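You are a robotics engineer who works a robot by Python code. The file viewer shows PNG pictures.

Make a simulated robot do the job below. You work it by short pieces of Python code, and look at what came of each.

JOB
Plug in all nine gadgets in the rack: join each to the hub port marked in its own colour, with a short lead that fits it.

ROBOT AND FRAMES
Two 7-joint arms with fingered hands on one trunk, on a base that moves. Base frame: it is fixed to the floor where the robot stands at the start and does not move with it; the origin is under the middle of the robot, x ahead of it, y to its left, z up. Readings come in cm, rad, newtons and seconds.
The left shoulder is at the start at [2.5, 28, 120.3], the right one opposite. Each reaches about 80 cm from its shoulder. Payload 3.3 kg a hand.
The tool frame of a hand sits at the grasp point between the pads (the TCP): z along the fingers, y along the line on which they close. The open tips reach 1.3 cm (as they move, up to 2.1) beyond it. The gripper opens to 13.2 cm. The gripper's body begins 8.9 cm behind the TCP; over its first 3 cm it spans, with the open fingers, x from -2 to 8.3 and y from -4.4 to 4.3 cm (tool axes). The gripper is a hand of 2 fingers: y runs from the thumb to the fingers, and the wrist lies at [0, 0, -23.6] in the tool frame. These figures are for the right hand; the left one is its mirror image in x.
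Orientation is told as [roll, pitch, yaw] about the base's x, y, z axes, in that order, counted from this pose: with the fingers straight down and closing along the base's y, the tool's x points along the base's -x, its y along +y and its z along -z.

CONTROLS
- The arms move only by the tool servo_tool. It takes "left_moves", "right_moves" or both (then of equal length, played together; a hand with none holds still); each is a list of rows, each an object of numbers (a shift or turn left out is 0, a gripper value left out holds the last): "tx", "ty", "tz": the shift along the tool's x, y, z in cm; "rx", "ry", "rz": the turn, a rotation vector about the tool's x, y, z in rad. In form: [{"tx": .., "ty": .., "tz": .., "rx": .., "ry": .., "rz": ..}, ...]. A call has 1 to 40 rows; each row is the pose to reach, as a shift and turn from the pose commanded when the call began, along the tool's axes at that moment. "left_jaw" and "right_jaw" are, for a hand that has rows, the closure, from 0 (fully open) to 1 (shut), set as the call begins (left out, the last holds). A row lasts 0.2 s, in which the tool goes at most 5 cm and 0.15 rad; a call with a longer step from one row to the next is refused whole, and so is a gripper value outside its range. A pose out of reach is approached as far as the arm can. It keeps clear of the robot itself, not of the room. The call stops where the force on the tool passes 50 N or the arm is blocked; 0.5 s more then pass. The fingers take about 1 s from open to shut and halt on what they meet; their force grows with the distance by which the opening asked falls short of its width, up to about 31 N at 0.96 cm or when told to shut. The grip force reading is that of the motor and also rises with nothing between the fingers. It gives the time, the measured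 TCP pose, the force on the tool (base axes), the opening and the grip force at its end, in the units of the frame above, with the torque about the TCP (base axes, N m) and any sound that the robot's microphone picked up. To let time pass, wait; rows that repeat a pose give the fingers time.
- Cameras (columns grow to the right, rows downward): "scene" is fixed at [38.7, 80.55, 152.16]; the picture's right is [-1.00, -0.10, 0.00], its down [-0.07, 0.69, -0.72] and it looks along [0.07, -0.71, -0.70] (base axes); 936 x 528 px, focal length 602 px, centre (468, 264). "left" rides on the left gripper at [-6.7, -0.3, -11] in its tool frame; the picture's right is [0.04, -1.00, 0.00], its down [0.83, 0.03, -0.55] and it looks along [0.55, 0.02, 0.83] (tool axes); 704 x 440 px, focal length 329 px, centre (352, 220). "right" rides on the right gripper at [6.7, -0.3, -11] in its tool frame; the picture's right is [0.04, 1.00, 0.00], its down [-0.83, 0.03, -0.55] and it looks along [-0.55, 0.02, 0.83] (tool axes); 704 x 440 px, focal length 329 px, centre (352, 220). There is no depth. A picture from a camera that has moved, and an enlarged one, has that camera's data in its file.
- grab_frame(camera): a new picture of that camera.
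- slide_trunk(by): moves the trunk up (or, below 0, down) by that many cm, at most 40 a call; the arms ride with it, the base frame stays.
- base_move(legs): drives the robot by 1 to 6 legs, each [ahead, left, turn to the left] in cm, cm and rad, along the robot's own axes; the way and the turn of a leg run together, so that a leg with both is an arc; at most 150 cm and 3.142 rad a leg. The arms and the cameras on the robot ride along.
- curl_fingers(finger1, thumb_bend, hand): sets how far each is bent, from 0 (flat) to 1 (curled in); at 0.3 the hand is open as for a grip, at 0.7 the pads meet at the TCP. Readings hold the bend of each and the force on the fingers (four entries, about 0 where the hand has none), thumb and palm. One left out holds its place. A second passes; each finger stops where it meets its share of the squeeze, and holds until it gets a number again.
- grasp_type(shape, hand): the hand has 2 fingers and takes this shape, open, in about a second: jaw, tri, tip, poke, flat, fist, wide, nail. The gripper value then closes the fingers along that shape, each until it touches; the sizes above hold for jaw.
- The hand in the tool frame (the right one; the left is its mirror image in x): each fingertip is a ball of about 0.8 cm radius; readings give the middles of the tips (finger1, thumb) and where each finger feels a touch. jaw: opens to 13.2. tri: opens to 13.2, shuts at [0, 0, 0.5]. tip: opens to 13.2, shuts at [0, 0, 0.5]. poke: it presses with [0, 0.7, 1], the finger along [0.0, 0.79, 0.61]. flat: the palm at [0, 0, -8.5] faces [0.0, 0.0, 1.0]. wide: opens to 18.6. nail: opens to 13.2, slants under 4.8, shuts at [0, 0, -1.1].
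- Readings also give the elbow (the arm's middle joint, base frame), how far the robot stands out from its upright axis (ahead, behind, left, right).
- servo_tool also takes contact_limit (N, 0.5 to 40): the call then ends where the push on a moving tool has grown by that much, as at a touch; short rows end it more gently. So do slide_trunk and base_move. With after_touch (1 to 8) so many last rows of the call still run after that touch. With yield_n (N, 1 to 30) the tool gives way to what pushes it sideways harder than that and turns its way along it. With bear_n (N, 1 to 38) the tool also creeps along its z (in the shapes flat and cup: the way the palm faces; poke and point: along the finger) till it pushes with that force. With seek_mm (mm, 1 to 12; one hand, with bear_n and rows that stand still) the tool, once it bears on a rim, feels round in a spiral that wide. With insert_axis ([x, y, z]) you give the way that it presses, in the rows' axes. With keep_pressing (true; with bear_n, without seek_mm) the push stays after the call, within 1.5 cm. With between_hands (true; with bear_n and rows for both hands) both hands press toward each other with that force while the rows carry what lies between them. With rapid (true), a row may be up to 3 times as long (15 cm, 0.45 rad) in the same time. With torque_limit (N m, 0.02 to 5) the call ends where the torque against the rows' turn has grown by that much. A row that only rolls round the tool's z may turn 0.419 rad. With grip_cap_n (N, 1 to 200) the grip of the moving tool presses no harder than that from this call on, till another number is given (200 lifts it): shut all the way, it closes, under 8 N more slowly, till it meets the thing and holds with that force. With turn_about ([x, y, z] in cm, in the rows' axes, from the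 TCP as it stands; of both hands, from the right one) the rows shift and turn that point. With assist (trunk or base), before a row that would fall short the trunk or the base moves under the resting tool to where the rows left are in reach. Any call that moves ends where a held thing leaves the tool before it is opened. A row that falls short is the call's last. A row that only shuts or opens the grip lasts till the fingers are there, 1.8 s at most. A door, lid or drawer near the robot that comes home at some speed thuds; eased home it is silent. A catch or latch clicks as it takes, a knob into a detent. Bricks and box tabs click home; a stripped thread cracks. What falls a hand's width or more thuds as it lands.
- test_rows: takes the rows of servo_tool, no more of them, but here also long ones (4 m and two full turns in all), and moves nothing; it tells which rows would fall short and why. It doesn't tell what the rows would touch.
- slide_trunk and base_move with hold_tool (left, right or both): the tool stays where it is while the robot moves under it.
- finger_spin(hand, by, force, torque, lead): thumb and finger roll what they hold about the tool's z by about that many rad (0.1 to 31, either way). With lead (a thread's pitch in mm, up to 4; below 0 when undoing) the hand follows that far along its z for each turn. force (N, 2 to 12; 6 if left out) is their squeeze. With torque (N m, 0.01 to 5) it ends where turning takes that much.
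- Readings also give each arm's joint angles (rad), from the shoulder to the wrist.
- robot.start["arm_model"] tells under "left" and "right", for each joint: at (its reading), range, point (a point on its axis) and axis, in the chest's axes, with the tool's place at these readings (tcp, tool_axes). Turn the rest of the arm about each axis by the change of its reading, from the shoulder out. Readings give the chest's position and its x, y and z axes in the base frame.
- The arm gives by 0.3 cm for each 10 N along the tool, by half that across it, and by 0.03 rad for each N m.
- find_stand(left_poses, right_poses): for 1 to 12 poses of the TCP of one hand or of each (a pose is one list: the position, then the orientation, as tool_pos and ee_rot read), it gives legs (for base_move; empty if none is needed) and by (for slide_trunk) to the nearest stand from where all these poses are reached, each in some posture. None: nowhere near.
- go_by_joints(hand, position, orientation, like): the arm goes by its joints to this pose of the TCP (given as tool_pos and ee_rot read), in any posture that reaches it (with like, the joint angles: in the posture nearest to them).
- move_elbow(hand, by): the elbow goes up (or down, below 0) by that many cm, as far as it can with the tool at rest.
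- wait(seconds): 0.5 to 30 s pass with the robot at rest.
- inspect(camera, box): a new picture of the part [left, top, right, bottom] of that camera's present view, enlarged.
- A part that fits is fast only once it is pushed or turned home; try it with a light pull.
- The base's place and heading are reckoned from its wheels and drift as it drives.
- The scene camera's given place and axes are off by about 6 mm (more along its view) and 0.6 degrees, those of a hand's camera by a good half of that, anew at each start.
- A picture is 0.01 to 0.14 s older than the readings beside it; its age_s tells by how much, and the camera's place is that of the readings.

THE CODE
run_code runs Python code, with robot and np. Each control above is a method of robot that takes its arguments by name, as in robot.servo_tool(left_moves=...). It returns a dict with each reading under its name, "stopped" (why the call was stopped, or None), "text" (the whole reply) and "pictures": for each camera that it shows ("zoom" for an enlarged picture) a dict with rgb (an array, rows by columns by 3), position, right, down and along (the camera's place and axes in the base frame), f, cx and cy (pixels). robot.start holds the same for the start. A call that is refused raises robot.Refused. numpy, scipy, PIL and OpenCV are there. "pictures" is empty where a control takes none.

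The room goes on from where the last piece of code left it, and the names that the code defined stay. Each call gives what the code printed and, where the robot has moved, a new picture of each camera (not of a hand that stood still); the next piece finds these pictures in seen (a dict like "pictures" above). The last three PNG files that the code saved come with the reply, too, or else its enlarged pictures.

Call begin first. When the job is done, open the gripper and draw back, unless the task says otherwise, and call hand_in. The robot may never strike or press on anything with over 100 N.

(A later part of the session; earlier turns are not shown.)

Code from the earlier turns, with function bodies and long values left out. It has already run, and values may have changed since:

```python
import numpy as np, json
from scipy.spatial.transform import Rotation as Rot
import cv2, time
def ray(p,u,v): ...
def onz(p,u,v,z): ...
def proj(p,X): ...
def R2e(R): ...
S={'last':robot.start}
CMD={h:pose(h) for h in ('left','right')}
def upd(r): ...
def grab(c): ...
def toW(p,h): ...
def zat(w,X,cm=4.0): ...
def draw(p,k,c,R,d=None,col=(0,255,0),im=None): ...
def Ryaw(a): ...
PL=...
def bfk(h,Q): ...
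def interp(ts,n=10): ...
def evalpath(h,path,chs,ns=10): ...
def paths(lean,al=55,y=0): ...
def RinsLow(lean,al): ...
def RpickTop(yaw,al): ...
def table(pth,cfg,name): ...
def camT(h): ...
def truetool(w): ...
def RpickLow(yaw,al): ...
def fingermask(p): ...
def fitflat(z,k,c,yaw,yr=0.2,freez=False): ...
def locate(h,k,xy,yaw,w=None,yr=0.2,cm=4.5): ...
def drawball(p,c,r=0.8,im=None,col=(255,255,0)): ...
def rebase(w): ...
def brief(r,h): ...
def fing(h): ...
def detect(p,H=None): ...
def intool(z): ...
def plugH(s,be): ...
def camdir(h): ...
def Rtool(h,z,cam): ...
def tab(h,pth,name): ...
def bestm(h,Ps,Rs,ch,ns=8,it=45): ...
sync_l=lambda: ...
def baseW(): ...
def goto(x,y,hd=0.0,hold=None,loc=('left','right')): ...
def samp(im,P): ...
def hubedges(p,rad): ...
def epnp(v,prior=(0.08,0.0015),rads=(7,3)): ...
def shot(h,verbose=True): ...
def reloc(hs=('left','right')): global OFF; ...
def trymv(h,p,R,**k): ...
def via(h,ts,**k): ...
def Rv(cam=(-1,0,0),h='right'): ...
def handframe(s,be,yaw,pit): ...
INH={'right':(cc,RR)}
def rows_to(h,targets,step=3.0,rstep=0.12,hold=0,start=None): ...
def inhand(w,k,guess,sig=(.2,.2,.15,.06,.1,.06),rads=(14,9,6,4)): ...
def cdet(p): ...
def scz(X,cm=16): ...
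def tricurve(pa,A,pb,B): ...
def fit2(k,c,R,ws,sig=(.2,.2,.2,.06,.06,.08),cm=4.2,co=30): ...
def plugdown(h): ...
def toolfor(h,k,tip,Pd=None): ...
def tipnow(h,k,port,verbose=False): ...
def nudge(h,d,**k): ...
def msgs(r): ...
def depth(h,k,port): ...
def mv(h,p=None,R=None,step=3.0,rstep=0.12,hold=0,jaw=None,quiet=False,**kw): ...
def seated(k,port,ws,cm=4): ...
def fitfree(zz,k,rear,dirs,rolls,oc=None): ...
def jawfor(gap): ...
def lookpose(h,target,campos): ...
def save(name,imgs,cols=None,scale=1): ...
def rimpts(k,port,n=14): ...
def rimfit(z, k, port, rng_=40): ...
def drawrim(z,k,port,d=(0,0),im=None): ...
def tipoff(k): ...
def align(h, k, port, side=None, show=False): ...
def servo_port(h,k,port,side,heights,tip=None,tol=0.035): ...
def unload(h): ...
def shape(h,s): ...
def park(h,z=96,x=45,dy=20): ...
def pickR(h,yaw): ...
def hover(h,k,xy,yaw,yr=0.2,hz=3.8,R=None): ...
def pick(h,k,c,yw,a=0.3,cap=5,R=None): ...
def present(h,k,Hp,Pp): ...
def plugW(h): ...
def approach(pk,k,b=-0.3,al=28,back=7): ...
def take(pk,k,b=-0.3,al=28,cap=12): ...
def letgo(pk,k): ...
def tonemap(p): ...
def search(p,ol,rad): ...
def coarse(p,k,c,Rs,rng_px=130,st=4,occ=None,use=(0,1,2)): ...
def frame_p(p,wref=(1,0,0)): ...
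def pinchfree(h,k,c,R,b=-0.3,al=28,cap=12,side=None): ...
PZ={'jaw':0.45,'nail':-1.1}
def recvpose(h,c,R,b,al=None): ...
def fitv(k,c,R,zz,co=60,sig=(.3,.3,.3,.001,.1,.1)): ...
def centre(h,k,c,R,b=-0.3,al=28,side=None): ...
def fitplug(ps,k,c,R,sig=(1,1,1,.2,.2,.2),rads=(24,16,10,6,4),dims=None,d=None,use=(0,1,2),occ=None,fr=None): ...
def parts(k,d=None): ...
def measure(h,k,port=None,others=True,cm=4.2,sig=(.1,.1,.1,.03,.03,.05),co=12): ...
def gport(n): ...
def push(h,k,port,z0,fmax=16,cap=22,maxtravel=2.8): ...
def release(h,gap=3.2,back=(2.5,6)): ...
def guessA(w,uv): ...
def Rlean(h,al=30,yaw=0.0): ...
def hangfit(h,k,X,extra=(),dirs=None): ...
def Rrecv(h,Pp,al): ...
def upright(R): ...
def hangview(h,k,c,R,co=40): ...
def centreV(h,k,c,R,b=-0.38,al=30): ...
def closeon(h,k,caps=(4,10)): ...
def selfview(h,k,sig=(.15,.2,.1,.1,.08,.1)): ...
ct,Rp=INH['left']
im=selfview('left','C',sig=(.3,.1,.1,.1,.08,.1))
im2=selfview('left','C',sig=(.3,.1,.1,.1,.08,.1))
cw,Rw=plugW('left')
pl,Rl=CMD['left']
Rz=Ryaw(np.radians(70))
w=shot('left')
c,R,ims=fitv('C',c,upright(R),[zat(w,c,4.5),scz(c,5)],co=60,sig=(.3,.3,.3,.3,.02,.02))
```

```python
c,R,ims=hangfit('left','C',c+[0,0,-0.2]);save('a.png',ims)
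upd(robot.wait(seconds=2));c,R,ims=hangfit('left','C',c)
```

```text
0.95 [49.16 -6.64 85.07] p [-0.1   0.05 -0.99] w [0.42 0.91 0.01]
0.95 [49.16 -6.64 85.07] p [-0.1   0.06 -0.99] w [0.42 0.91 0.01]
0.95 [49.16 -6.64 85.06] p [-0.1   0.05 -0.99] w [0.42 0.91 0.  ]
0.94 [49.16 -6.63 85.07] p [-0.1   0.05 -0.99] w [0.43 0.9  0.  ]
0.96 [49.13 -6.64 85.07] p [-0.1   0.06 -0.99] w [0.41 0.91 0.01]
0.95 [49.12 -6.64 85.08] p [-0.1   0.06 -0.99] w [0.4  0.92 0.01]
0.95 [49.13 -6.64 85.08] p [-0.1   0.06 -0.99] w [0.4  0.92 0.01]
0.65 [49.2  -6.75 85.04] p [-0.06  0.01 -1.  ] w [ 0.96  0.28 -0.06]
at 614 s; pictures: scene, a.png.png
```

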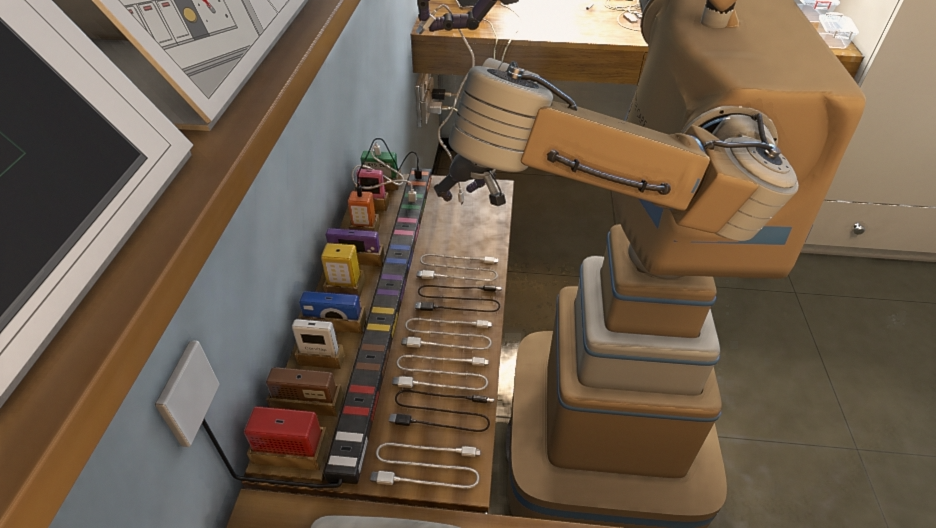

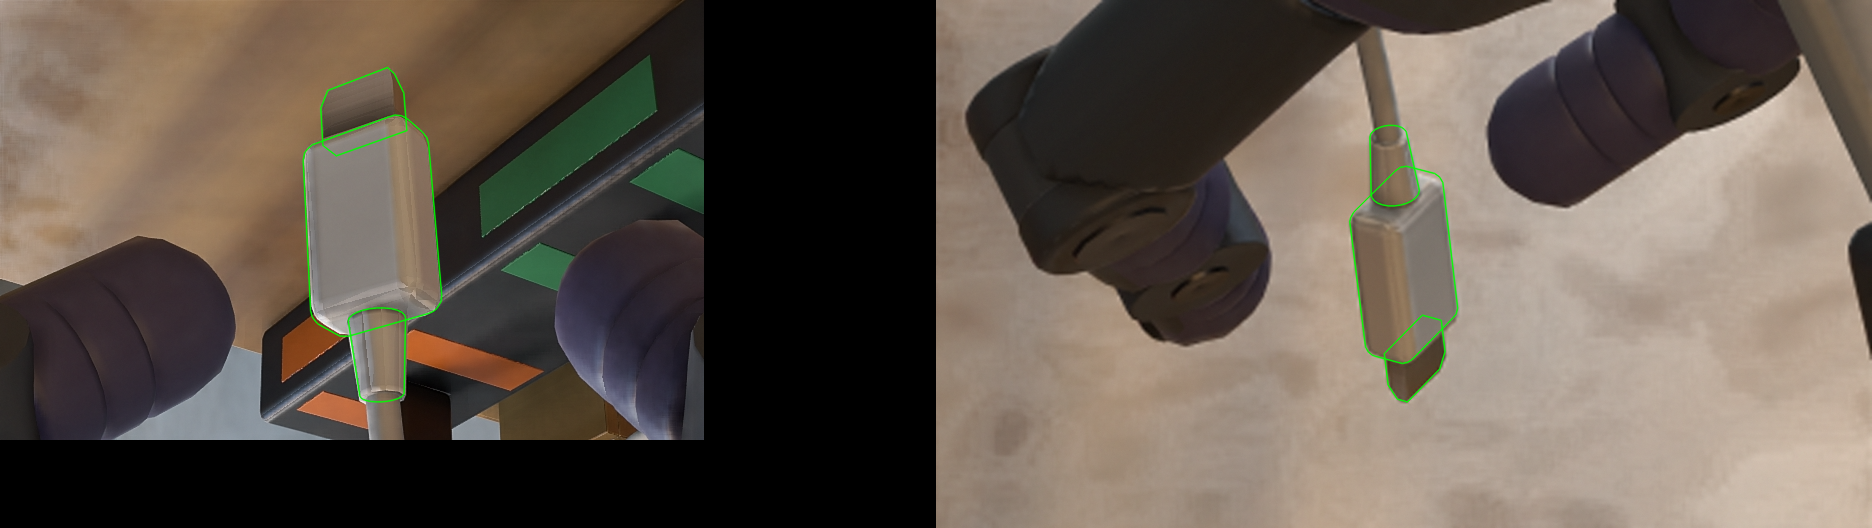

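```python
def hangview(h,k,c,R,co=40,tilt=.05):
    w=shot(h,False);CMD[h]=truetool(w);z=zat(w,c,4.2);oc=fingermask(z)
    uv,_,s_=coarse(z,k,c,[R],co,2,occ=oc);c0=onz(z,*uv,c[2])
    c2,R2,_,q=fitplug([z],k,c0,R,sig=(.04,.3,.3,.001 if k=='B' else .1,tilt,.02),rads=(12,8,5,4),occ=[oc])
    print('moved',(R.T@(c2-c)).round(2),'yaw',np.degrees(np.arctan2(R2[1,1],R2[0,1])).round(1),'tilt',R2[:2,0].round(3),'q',round(q,2));return c2,R2,draw(z,k,c2,R2)
def centreV(h,k,c,R,b=-0.38,al=30,backs=(2.0,0,0,0)):
    for back in backs:
        pr_,Rr=recvpose(h,c,R,b,al);tg=pr_-back*Rr[:,2]+0.3*back*Rr[:,0]*camdir(h)
        mv(h,tg,Rr,step=0.6,rstep=0.08,hold=2,quiet=True)
        c,R,im=hangview(h,k,c,R);pr_,_=recvpose(h,c,R,b,al);e=R.T@(pr_-CMD[h][0]);print('  err',e.round(2))
        if back==0 and np.abs(e).max()<0.1:break
    pt,Rt=CMD[h];INH[h]=(Rt.T@(c-pt),Rt.T@R);return c,R,im
c,R,im=centreV('left','C',c,R,b=-0.25,backs=(0,0,0))
ims=[im]
for g in (1.6,1.0):
    mv('left',jaw=jawfor(g),hold=4,quiet=True);fing('left');ims.append(zat(shot('left',False),c,4.2)['rgb'])
mv('left',jaw=1.0,hold=7,grip_cap_n=2,quiet=True);fing('left');ims.append(zat(shot('left',False),c,4.2)['rgb'])
save('a.png',ims,2)
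```

```text
moved [-0.02 -0.02 -0.09] yaw 63.6 tilt [-0.106  0.057] q 0.79
  err [-0.09  0.13 -0.05]
moved [-0.02 -0.29 -0.03] yaw 61.6 tilt [-0.103  0.059] q 0.71
  err [ 0.17 -0.21 -0.05]
moved [ 0.01  0.44 -0.1 ] yaw 64.7 tilt [-0.104  0.055] q 0.92
  err [-0.2   0.28  0.02]
  tips [[0.04, 1.67, 0.46], [0.06, -1.74, 0.55]] ff [0.1, 0.1, 0.0, 0.1, 0.0, 0.0] touch None bend [0.65, 0.65]
  tips [[0.03, 0.91, 0.38], [0.01, -1.11, 0.42]] ff [0.5, 0.0, 0.1, 0.1, 0.6, 0.0] touch [[0.04, 0.31, 0.43], [0.01, -0.44, 0.4]] bend [0.7, 0.68]
  tips [[-0.02, 0.82, 0.4], [0.01, -1.11, 0.42]] ff [1.4, 0.0, 0.0, 0.0, 1.2, 0.0] touch [[0.0, 0.32, 0.35], [-0.01, -0.45, 0.43]] bend [0.7, 0.68]
at 625 s; pictures: scene, left, a.png.png
```

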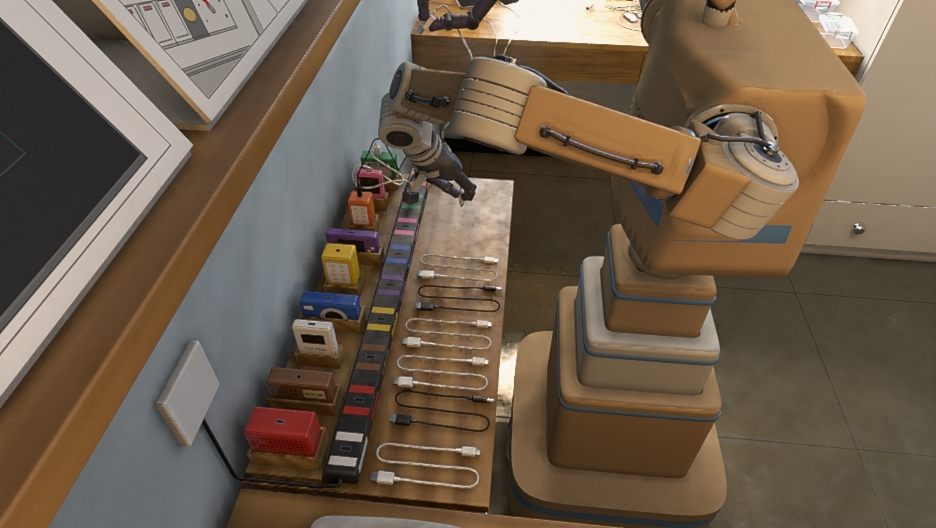

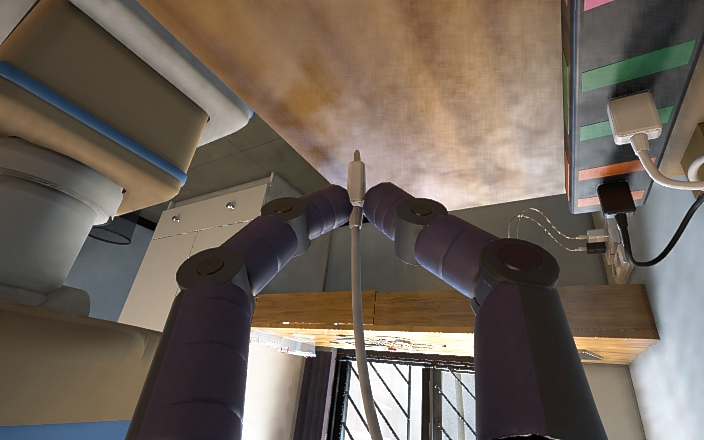

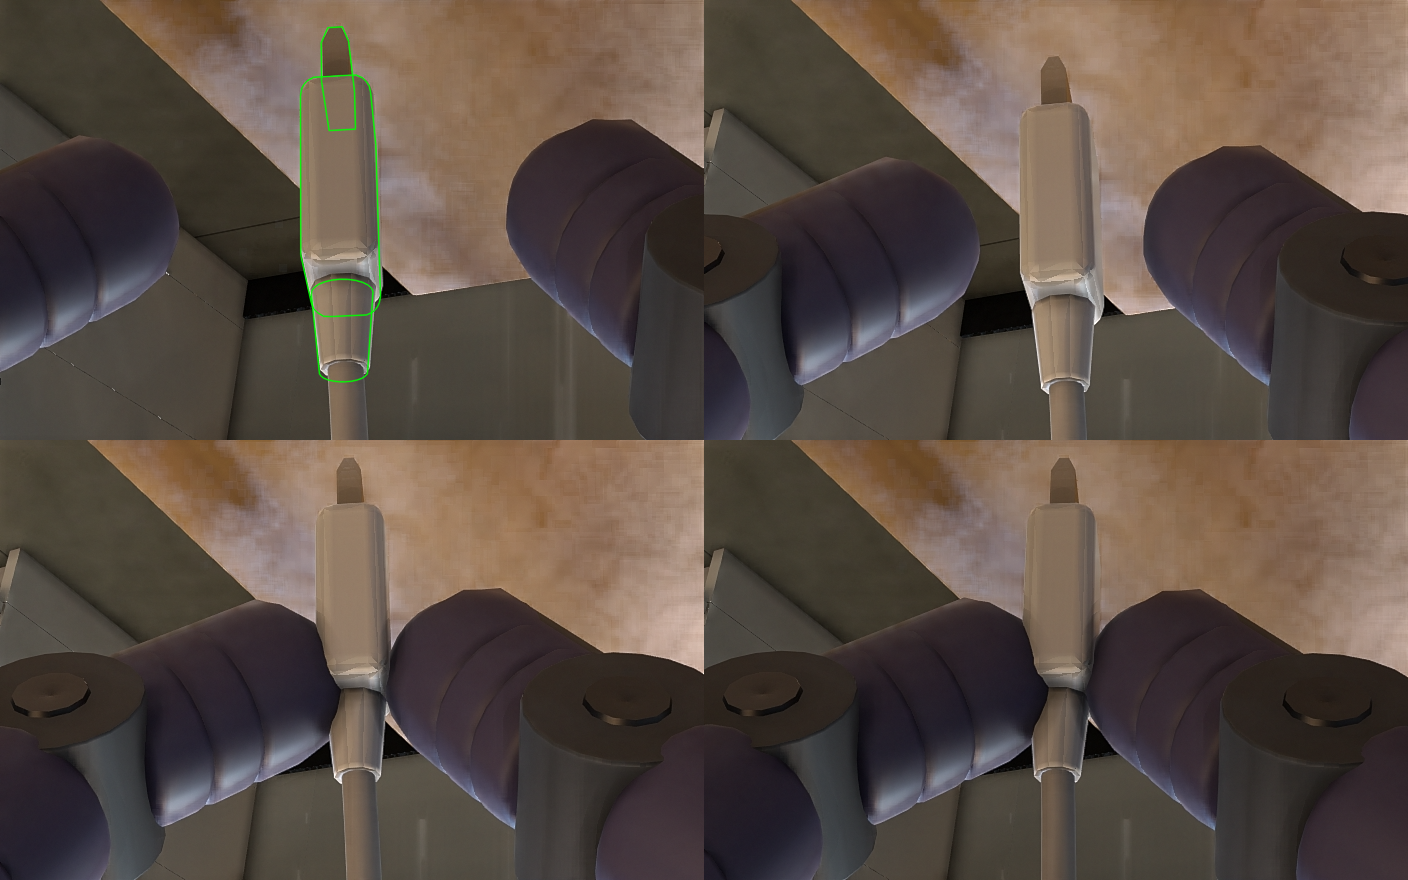

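```python
mv('left',jaw=jawfor(2.2),hold=4,grip_cap_n=200,quiet=True);upd(robot.wait(seconds=1))
ims=[zat(shot('left',False),c,4.2)['rgb']]
nudge('left',0.55*R[:,0]+0.0*R[:,1]);upd(robot.wait(seconds=1))
c1,R1,im=hangview('left','C',c,R);ims.append(im);pt,Rt=CMD['left'];print((R1.T@(pt+0.45*Rt[:,2]-c1)).round(2))
for g in (1.5,1.15):
    mv('left',jaw=jawfor(g),hold=4,quiet=True);fing('left');ims.append(zat(shot('left',False),c,4.2)['rgb'])
mv('left',jaw=1.0,hold=7,grip_cap_n=2,quiet=True);fing('left');ims.append(zat(shot('left',False),c,4.2)['rgb'])
ims.append(cv2.resize(scz(c,5)['rgb'],(704,440)))
save('a.png',ims,2)
```

```text
moved [-0.04 -0.07  0.25] yaw 65.3 tilt [-0.104  0.052] q 0.96
[ 0.4  -0.29 -0.07]
  tips [[0.02, 1.58, 0.62], [0.01, -1.55, 0.56]] ff [0.0, 0.1, 0.1, 0.0, 0.0, 0.0] touch None bend [0.65, 0.65]
  tips [[0.05, 1.3, 0.48], [-0.01, -1.35, 0.53]] ff [0.1, 0.1, 0.0, 0.1, 0.1, 0.1] touch None bend [0.67, 0.67]
  tips [[0.0, 0.88, 0.56], [-0.01, -0.63, 0.45]] ff [2.2, 0.1, 0.1, 0.0, 2.2, 0.0] touch [[0.02, 0.53, 0.54], [-0.02, -0.12, 0.53]] bend [0.7, 0.7]
at 636 s; pictures: scene, left, a.png.png
```

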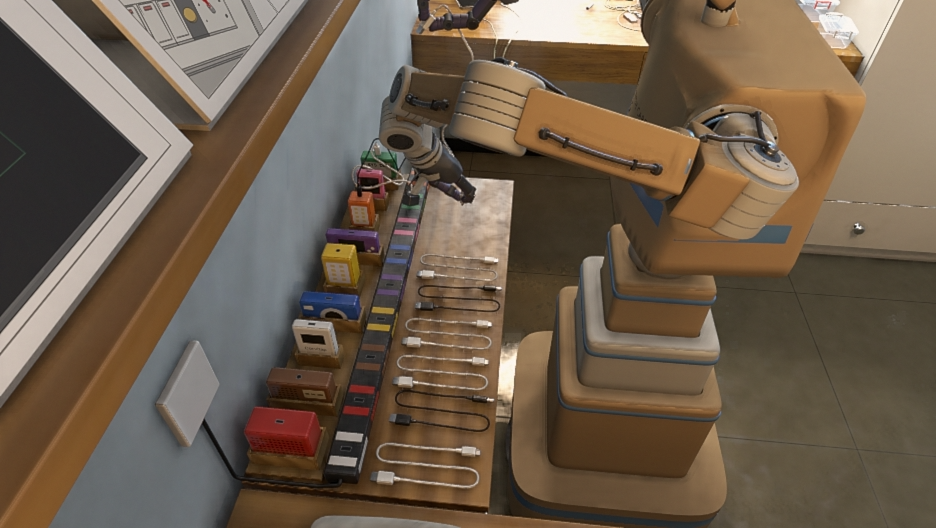

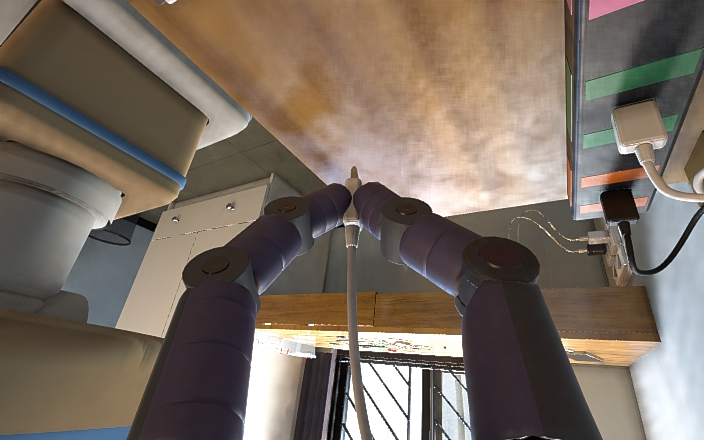

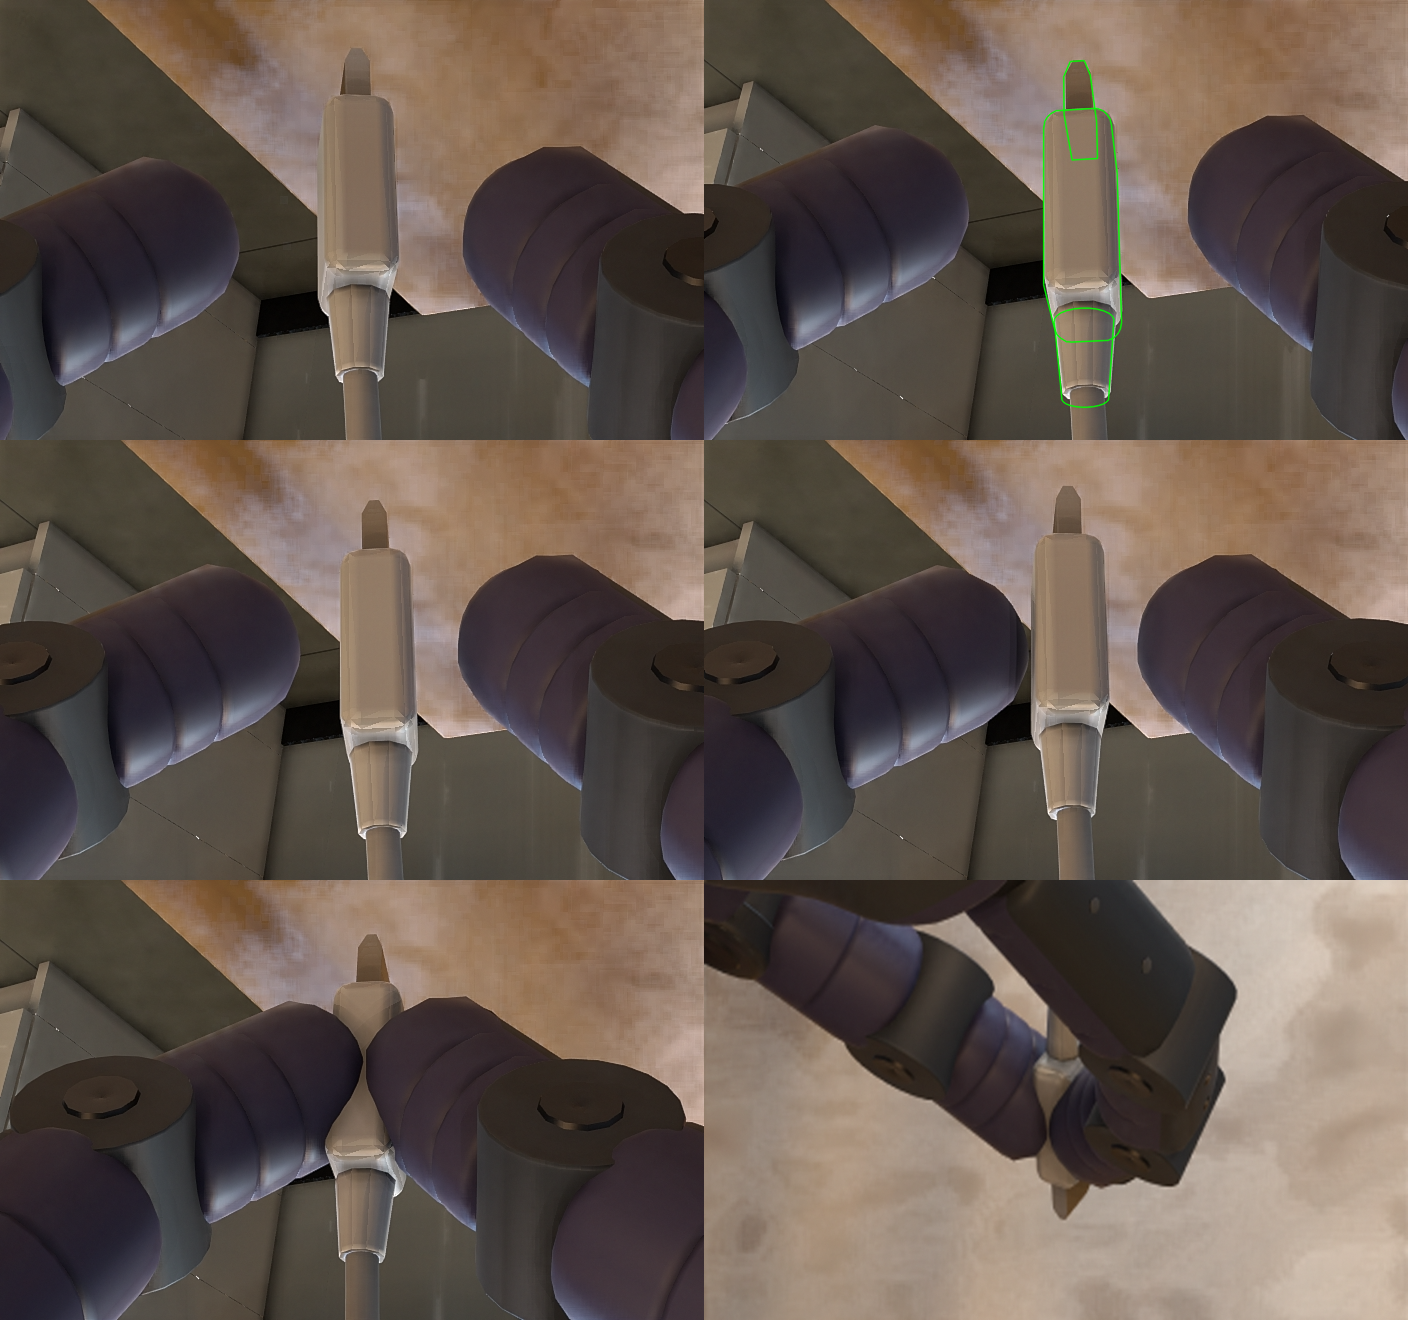

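```python
v=toW(grab('left'),'left');print([len(hubedges(v,r)[0]) for r in (4,8,12)])
```

```text
[5, 5, 5]
at 636 s; pictures: none, as the robot has not moved
```

```python
mv('left',jaw=jawfor(2.2),hold=4,grip_cap_n=200,quiet=True);upd(robot.wait(seconds=1.5))
w=shot('left',False);pt,Rt=truetool(w);z=zat(w,c1,3.8);oc=fingermask(z);ims=[]
for tl in (.005,.03,.1):
  for d0 in (0,0.8):
    o,dr=ray(z,*proj(z,c1))
    c2,R2,_,q=fitplug([z],'C',c1+d0*dr,R1,sig=(1,1,1,.1,.05,tl),rads=(12,8,5,4,3),occ=[oc])
    print(tl,d0,'pinch',(R2.T@(pt+0.45*Rt[:,2]-c2)).round(2),'c',c2.round(2),'tilt',R2[:2,0].round(3),round(q,2))
  ims.append(draw(z,'C',c2,R2))
save('a.png',ims[:2])
```

```text
0.005 0 pinch [ 0.47 -0.37 -0.13] c [49.25 -6.53 85.2 ] tilt [-0.106  0.052] 0.87
0.005 0.8 pinch [ 0.46 -0.36 -0.12] c [49.24 -6.54 85.19] tilt [-0.106  0.052] 0.9
0.03 0 pinch [ 0.47 -0.37 -0.13] c [49.25 -6.52 85.2 ] tilt [-0.114  0.039] 0.92
0.03 0.8 pinch [ 0.46 -0.35 -0.12] c [49.24 -6.53 85.19] tilt [-0.114  0.039] 0.9
0.1 0 pinch [ 0.53 -0.43 -0.14] c [49.29 -6.45 85.23] tilt [-0.135  0.   ] 0.91
0.1 0.8 pinch [ 0.53 -0.44 -0.14] c [49.3  -6.44 85.24] tilt [-0.134  0.005] 0.89
at 640 s; pictures: scene, left, a.png.png
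```

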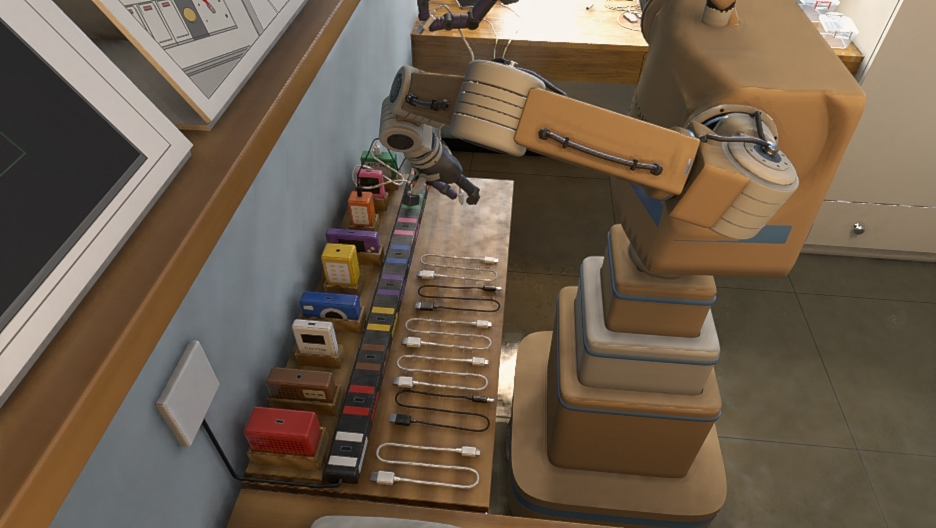

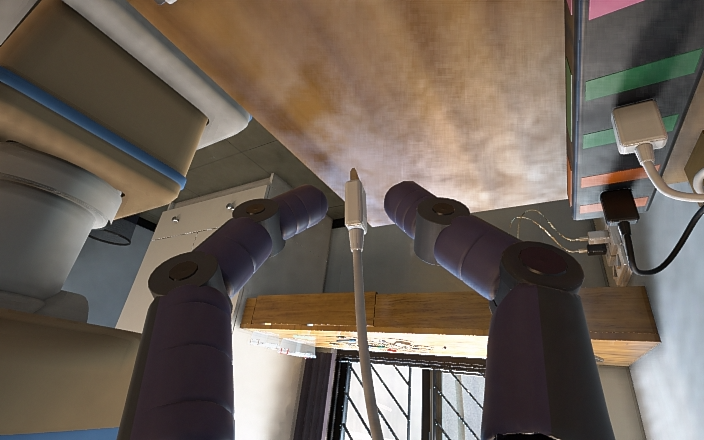

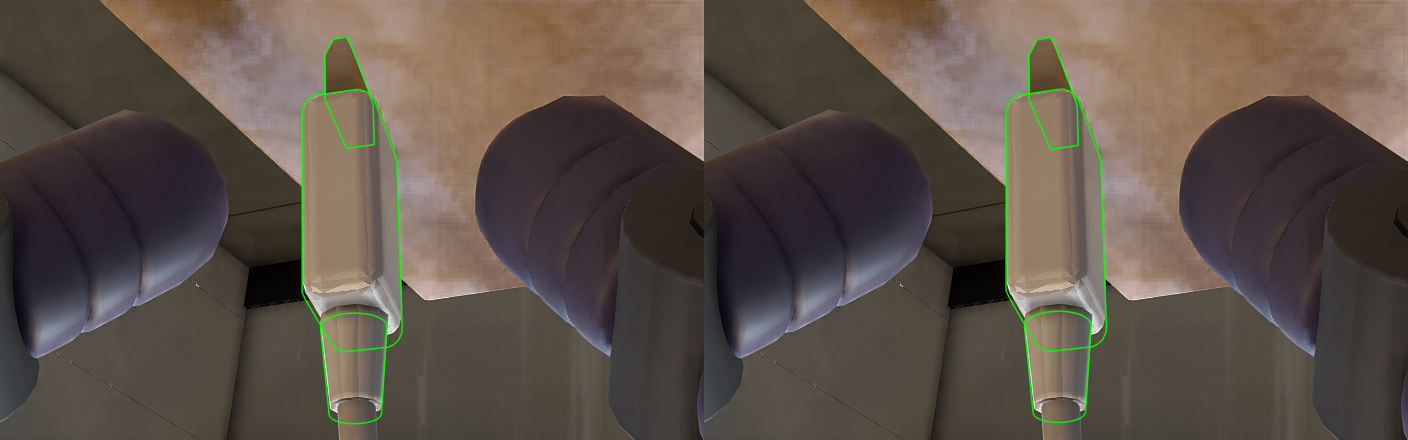

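```python
shape('left','nail');mv('left',jaw=jawfor(2.2),hold=5,grip_cap_n=200,quiet=True);upd(robot.wait(seconds=1))
c,R,im=hangview('left','C',c1,R1)
c,R,im=centreV('left','C',c,R,b=-0.3,backs=(0,0,0))
ims=[im]
mv('left',jaw=jawfor(1.25),hold=4,quiet=True);fing('left');ims.append(zat(shot('left',False),c,4.2)['rgb'])
mv('left',jaw=1.0,hold=7,grip_cap_n=3,quiet=True);fing('left');ims.append(selfview('left','C'))
ims.append(cv2.resize(scz(c,5)['rgb'],(704,440)))
save('a.png',ims,2)
```

```text
moved [-0.    0.01 -0.  ] yaw 65.3 tilt [-0.108  0.051] q 0.96
moved [-0.03 -0.23 -0.12] yaw 63.9 tilt [-0.11   0.051] q 0.95
  err [ 0.1  -0.13 -0.06]
moved [-0.03  0.18 -0.01] yaw 63.7 tilt [-0.114  0.047] q 0.88
  err [-0.11  0.06  0.  ]
moved [-0.04  0.02  0.08] yaw 63.6 tilt [-0.116  0.045] q 0.89
  err [0.02 0.02 0.  ]
  tips [[0.09, 1.57, -1.04], [0.02, -1.51, -1.12]] ff [0.1, 0.0, 0.1, 0.0, 0.1, 0.0] touch None bend [0.71, 0.56]
  tips [[0.0, 0.88, -1.11], [-0.03, -1.03, -1.22]] ff [2.6, 0.0, 0.0, 0.1, 2.6, 0.0] touch [[-0.21, 0.41, -0.91], [-0.06, -0.31, -1.04]] bend [0.74, 0.87]
pinch in plug [-0.42 -0.18  0.05] closing [-0.071 -0.01  -0.997] alpha 30.0 q 0.65
at 652 s; pictures: scene, left, a.png.png
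```

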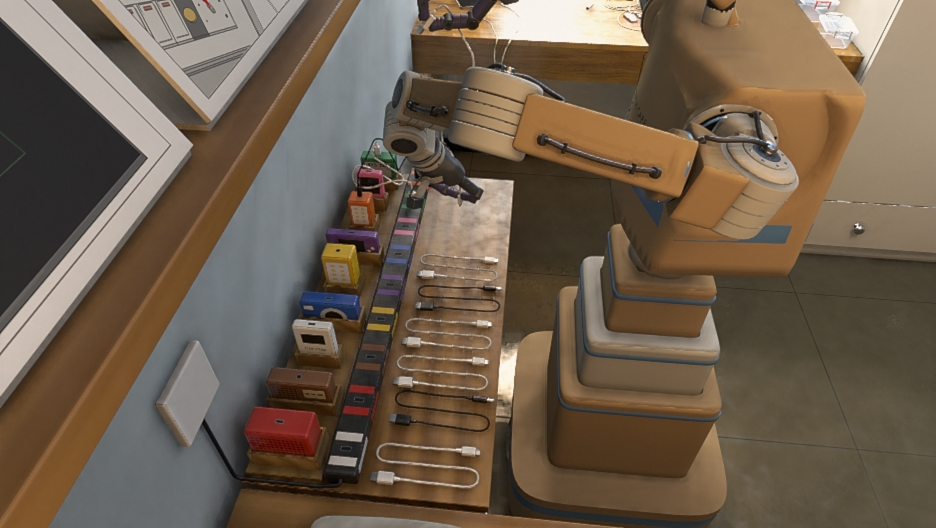

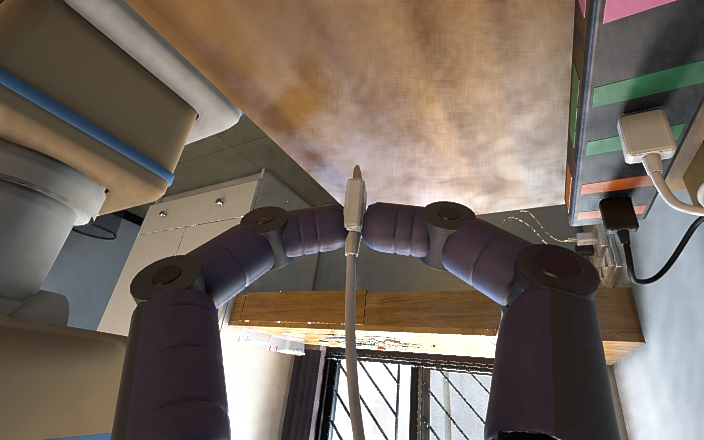

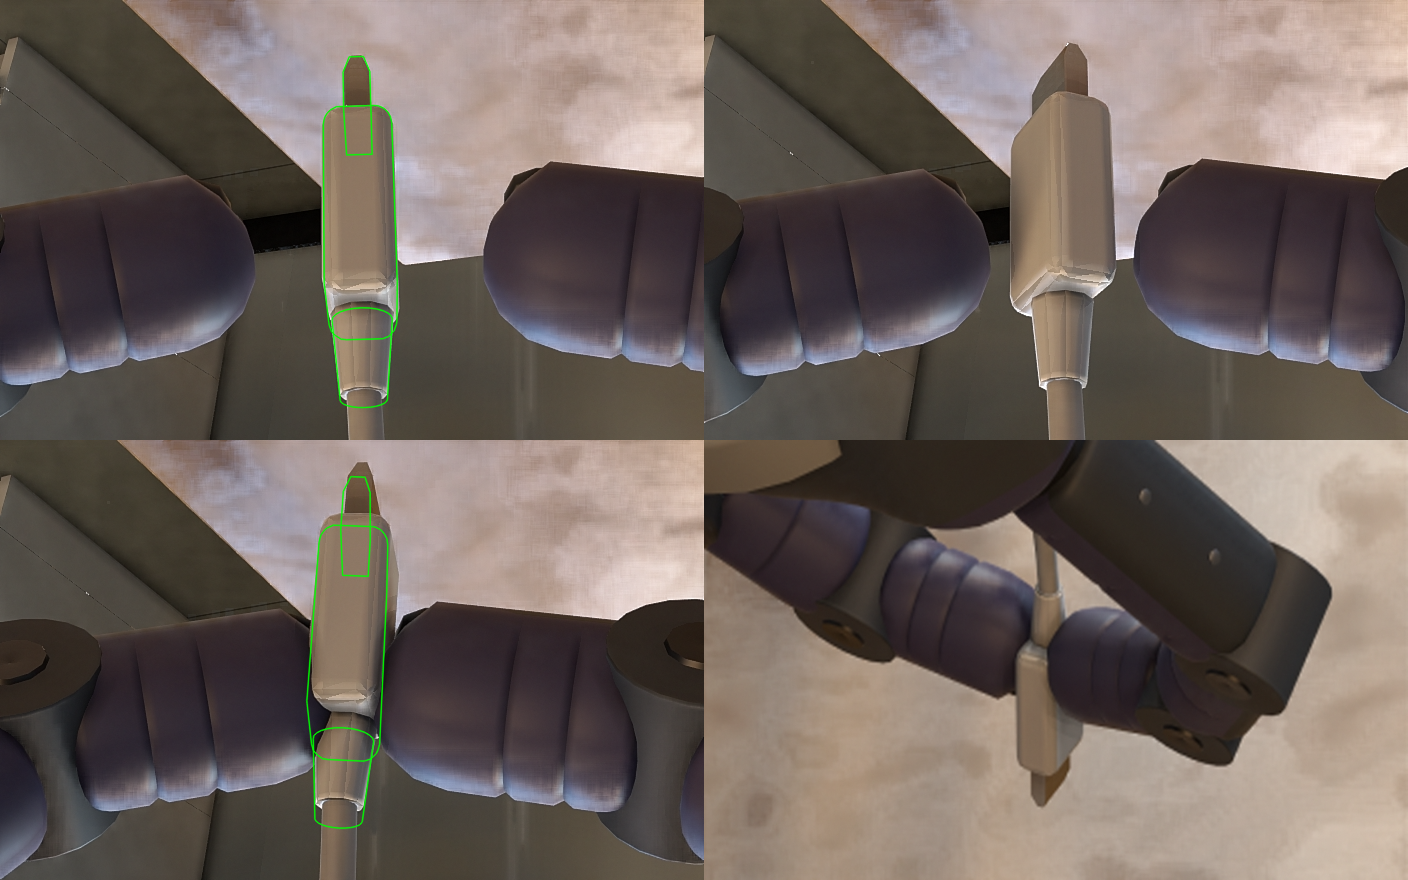

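```python
def selfview2(h,k,co=50,sig=(.3,.3,.1,.2,.1,.15)):
    w=shot(h,False);pt,Rt=truetool(w);CMD[h]=(pt,Rt);c,R=plugW(h);z=zat(w,c,4.2);oc=fingermask(z)
    uv,_,s_=coarse(z,k,c,[R],co,2,occ=oc,use=(0,1));o,d=ray(z,*uv);c0=o+d*((c-o)@d);best=[]
    for ro in ((-.2,0,.2) if k!='B' else (0,)):
        best.append(fitplug([z],k,c0,R@Rot.from_rotvec([ro,0,0]).as_matrix(),sig=sig if k!='B' else (*sig[:3],.001,*sig[4:]),rads=(14,9,6,4),occ=[oc]))
    cc,RR,_,q=max(best,key=lambda x:x[3]);INH[h]=(Rt.T@(cc-pt),Rt.T@RR)
    print('pinch in plug',(RR.T@(pt+PZ[S['last'][h+'_shape']]*Rt[:,2]-cc)).round(2),'closing',(RR.T@Rt[:,1]).round(3),'alpha',np.degrees(np.arccos(RR[:,0]@Rt[:,2])).round(1),'q',round(q,2))
    tc=S['last'].get(h+'_touch')
    if tc and tc[0] and tc[1]: print('  touch in plug',[(INH[h][1].T@(np.array(t)-INH[h][0])).round(2) for t in tc[:2]],'tips',[(INH[h][1].T@(np.array(t)-INH[h][0])).round(2) for t in S['last'][h+'_fingertips']])
    return draw(z,k,cc,RR)
ims=[selfview2('left','C')]
for cp in (6,10):
    mv('left',jaw=1.0,hold=4,grip_cap_n=cp,quiet=True);fing('left');ims.append(selfview2('left','C'))
save('a.png',ims,2)
```

```text
pinch in plug [-0.44 -0.35 -0.02] closing [-0.097  0.104 -0.99 ] alpha 31.5 q 0.85
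  touch in plug [array([-0.21, -0.22, -0.45]), array([-0.33, -0.36,  0.28])] tips [array([-0.54, -0.25, -0.89]), array([-0.43, -0.37,  1.01])]
  tips [[0.0, 0.88, -1.11], [-0.03, -1.03, -1.22]] ff [4.5, 0.0, 0.0, 0.0, 4.5, 0.0] touch [[-0.19, 0.37, -0.65], [0.03, -0.25, -0.77]] bend [0.74, 0.87]
pinch in plug [-0.42 -0.38 -0.04] closing [-0.113  0.096 -0.989] alpha 31.1 q 0.81
  touch in plug [array([ 0.02, -0.4 , -0.46]), array([-0.12, -0.59,  0.16])] tips [array([-0.52, -0.29, -0.91]), array([-0.39, -0.39,  1.  ])]
  tips [[0.04, 0.89, -1.01], [-0.01, -0.88, -1.19]] ff [8.2, 0.1, 0.1, 0.0, 8.1, 0.0] touch [[-0.23, 0.4, -0.58], [0.01, -0.24, -0.59]] bend [0.74, 0.87]
pinch in plug [-0.43 -0.39 -0.03] closing [-0.118  0.09  -0.989] alpha 30.6 q 0.81
  touch in plug [array([ 0.08, -0.41, -0.5 ]), array([ 0.03, -0.67,  0.13])] tips [array([-0.48, -0.39, -0.93]), array([-0.4 , -0.42,  0.85])]
at 654 s; pictures: scene, a.png.png
```

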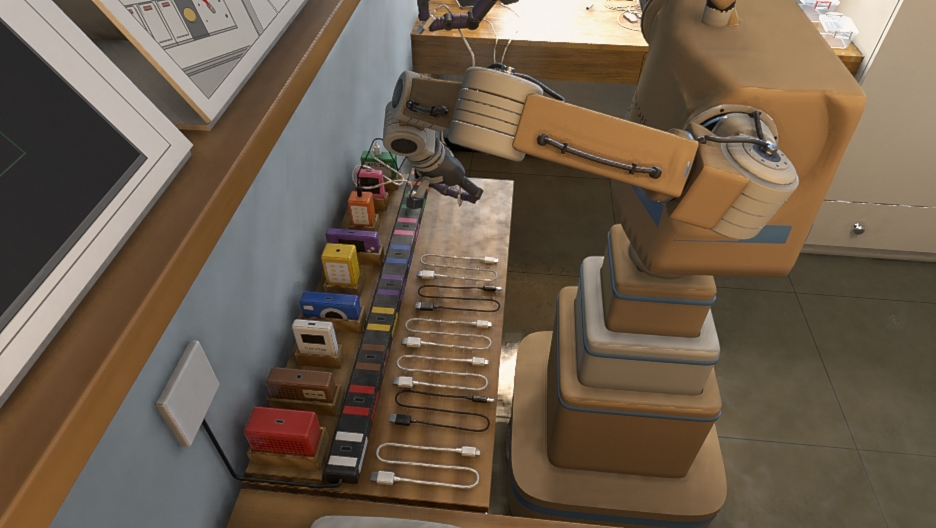

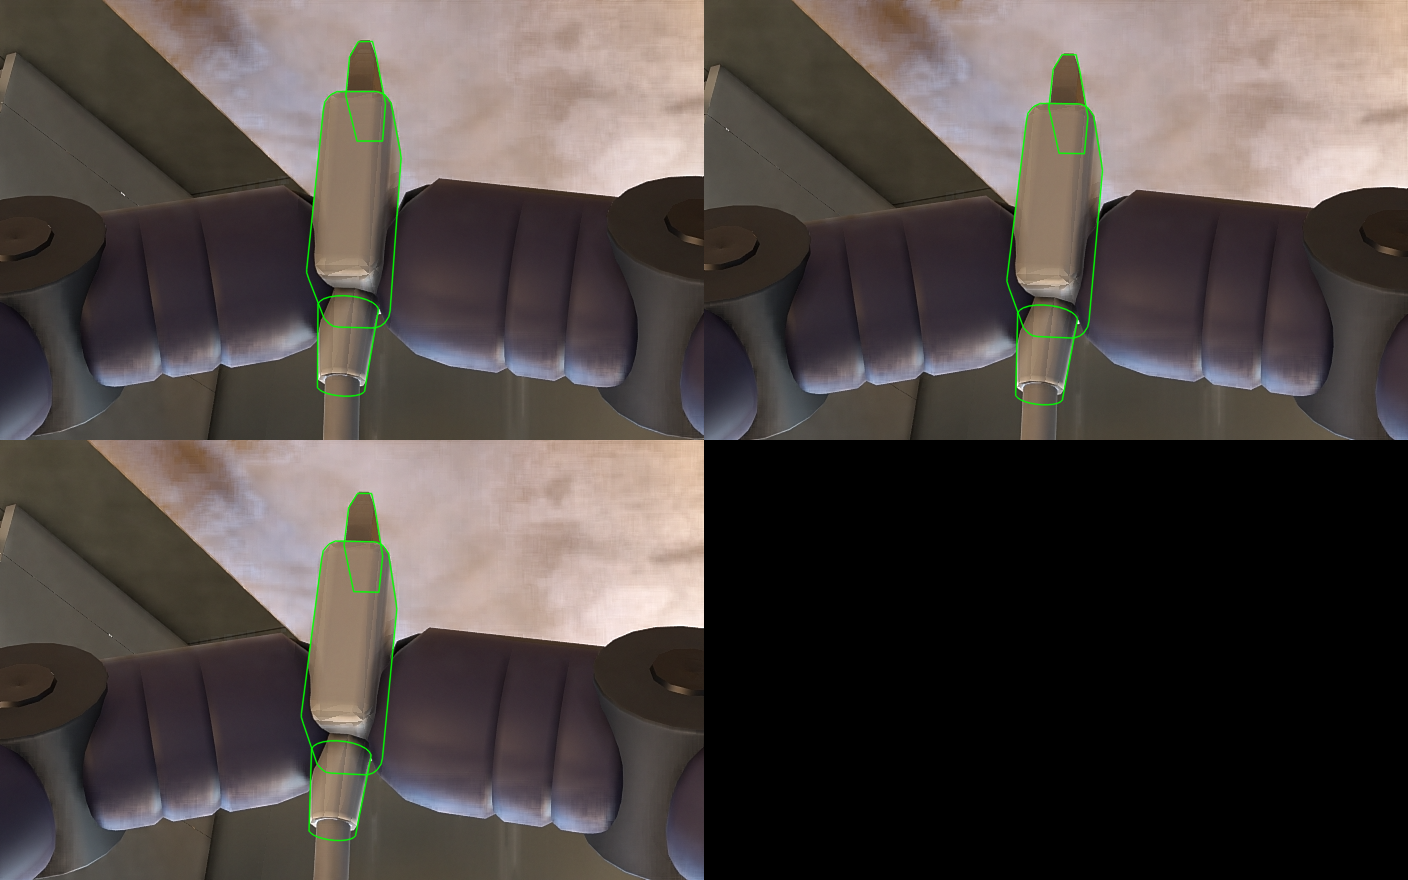

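```python
def plugdown2(h,yaw=0.0):
    ct,Rp=INH[h];Rn=Rlean(h,30,yaw);w=(Rn@Rp)[:,1];sg=np.sign(w@Ryaw(yaw)[:,0]);p=np.array([0,0,-1.]);w=sg*Ryaw(yaw)[:,0]
    return np.column_stack([p,w,np.cross(p,w)])
pr,Rr=CMD['right']
print(via('right',[([53,-10,113],Ryaw(0.5)@Rr)],step=1.2,rstep=0.08));fing('left')
p,Rq=toolfor('left','C',[52,-6,88],plugdown2('left',-0.7))
print(via('left',[(p,Rq)],step=1.0,rstep=0.08,hold=1));fing('left')
print(via('right',[([52,-22,104],Ryaw(0.7)@Rr)],step=1.2,rstep=0.08,hold=1));fing('right')
im=selfview2('left','C');save('a.png',[im])
```

```text
r [ 52.85 -10.32 113.1 ] [ 0.866 -0.194 -0.887] F [0.6, 0.3, -0.6] M [0.0, 0.0, 0.01] gap 0.82 gf 11.8 q [ 2.53  0.38 -1.64  2.1  -1.11 -0.    2.7 ]
True
  tips [[0.04, 0.89, -1.01], [-0.01, -0.88, -1.19]] ff [8.2, 0.0, 0.0, 0.0, 8.2, 0.0] touch [[-0.17, 0.43, -0.55], [-0.07, -0.31, -0.66]] bend [0.74, 0.87]
l [52.54 -6.68 88.97] [0.141 0.521 2.417] F [-0.5, -0.4, -0.1] M [-0.02, -0.03, 0.01] gap 0.12 gf 10.0 q [ 1.97  0.22 -1.85  1.85 -0.86 -0.07  0.9 ]
True
  tips [[0.04, 0.89, -1.01], [-0.01, -0.88, -1.19]] ff [8.7, 0.0, 0.0, 0.0, 8.7, 0.0] touch [[-0.15, 0.33, -0.58], [-0.02, -0.33, -0.61]] bend [0.74, 0.87]
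r [ 51.8  -22.37 103.87] [ 0.871 -0.2   -0.691] F [0.8, 0.3, 0.5] M [0.02, 0.03, -0.03] gap 0.8 gf 11.7 q [ 2.28  1.   -1.71  2.42 -0.94 -0.1   2.15]
True
  tips [[0.0, 0.87, 0.41], [-0.01, -0.93, 0.36]] ff [8.7, 0.0, 0.1, 0.0, 8.8, 0.0] touch [[-0.01, 0.4, 0.43], [0.0, -0.4, 0.43]] bend [0.7, 0.68]
pinch in plug [-0.5  -0.36 -0.04] closing [-0.105  0.091 -0.99 ] alpha 29.1 q 0.8
  touch in plug [array([-0.12, -0.49, -0.5 ]), array([-0.05, -0.43,  0.25])] tips [array([-0.53, -0.35, -0.94]), array([-0.48, -0.39,  0.84])]
at 664 s; pictures: scene, right, left, a.png.png
```

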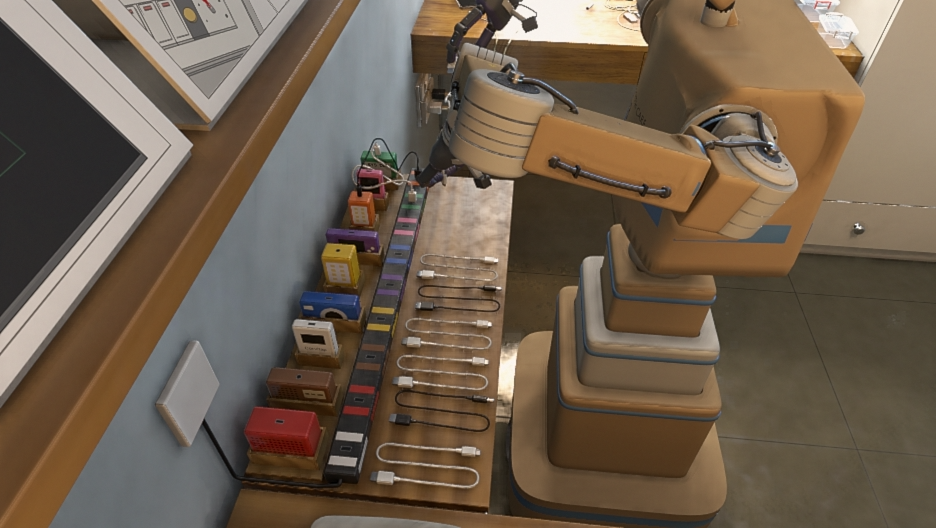

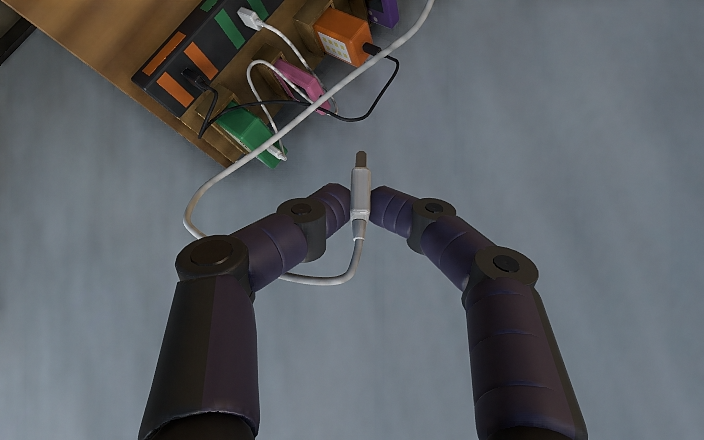

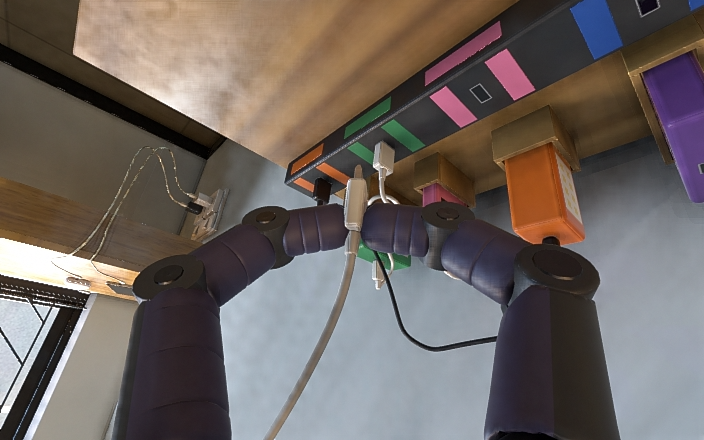

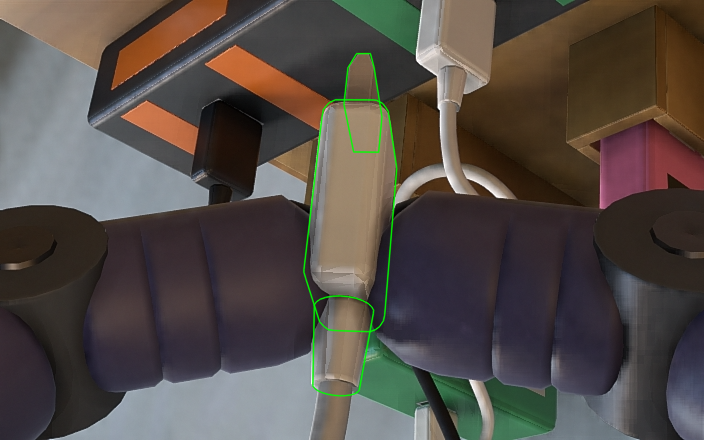

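```python
goto(10,-17,loc=('left',))
port=gport('pink');print(port)
p,Rq=toolfor('left','C',[57,-12.3,88],plugdown2('left',0))
print(via('left',[(p,Rq)],step=1.0,rstep=0.08,hold=1));fing('left')
p,Rq=lookpose('right',[64,-12.3,90],[51,-38,101]);print(p,R2e(Rq))
print(via('right',[(p,Rq)],step=1.0,rstep=0.08,hold=2));fing('right')
tip,ims=measure('left','C',sig=(.3,.3,.1,.1,.05,.1),co=24);save('a.png',ims+[draw(scz(plugW('left')[0],5),'C',*plugW('left'))],2)
```

```text
base [ 10.01  -17.387  -0.003]
reloc n 50 d [ 0.043  0.085 -0.003] rms 0.15 base [ 10.064 -17.282  -0.006]
[ 67.485 -12.289  85.354]
l [ 57.83 -12.37  89.13] [0.121 0.492 3.107] F [-0.4, -0.2, 0.4] M [0.0, 0.03, -0.01] gap 0.12 gf 10.4 q [ 2.    0.09 -1.86  1.73 -1.15 -0.16  1.58]
True
  tips [[0.04, 0.89, -1.01], [-0.01, -0.88, -1.19]] ff [8.4, 0.0, 0.0, 0.0, 8.4, 0.0] touch [[-0.14, 0.42, -0.66], [-0.05, -0.25, -0.67]] bend [0.74, 0.87]
[ 56.041 -26.818  95.952] [-0.    -0.63   1.102]
r [ 56.09 -26.93  95.92] [-0.001 -0.63   1.105] F [-1.0, 0.1, -0.2] M [-0.02, -0.01, 0.06] gap 0.8 gf 11.9 q [ 2.11  0.61 -1.89  1.88 -0.78  0.22  0.31]
True
  tips [[0.0, 0.87, 0.41], [-0.01, -0.93, 0.36]] ff [8.9, 0.1, 0.0, 0.1, 8.8, 0.1] touch [[-0.08, 0.33, 0.44], [-0.02, -0.41, 0.52]] bend [0.7, 0.68]
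pnp[l] n 120 dx [-0.15  0.08 -0.01] mrad [ 0.1  0.1 -0.3] rms 0.19
pnp[r] n 135 dx [-0.24  0.02  0.09] mrad [ 0.3  2.  -1. ] rms 0.2
fit2 d [ 0.193 -0.283 -0.039] rot [-0.014 -0.002  0.053] q 0.65
pinch in plug [-0.69 -0.04 -0.  ] closing [-0.102  0.11  -0.989] alpha 32.1
at 674 s; pictures: scene, right, left, a.png.png
```

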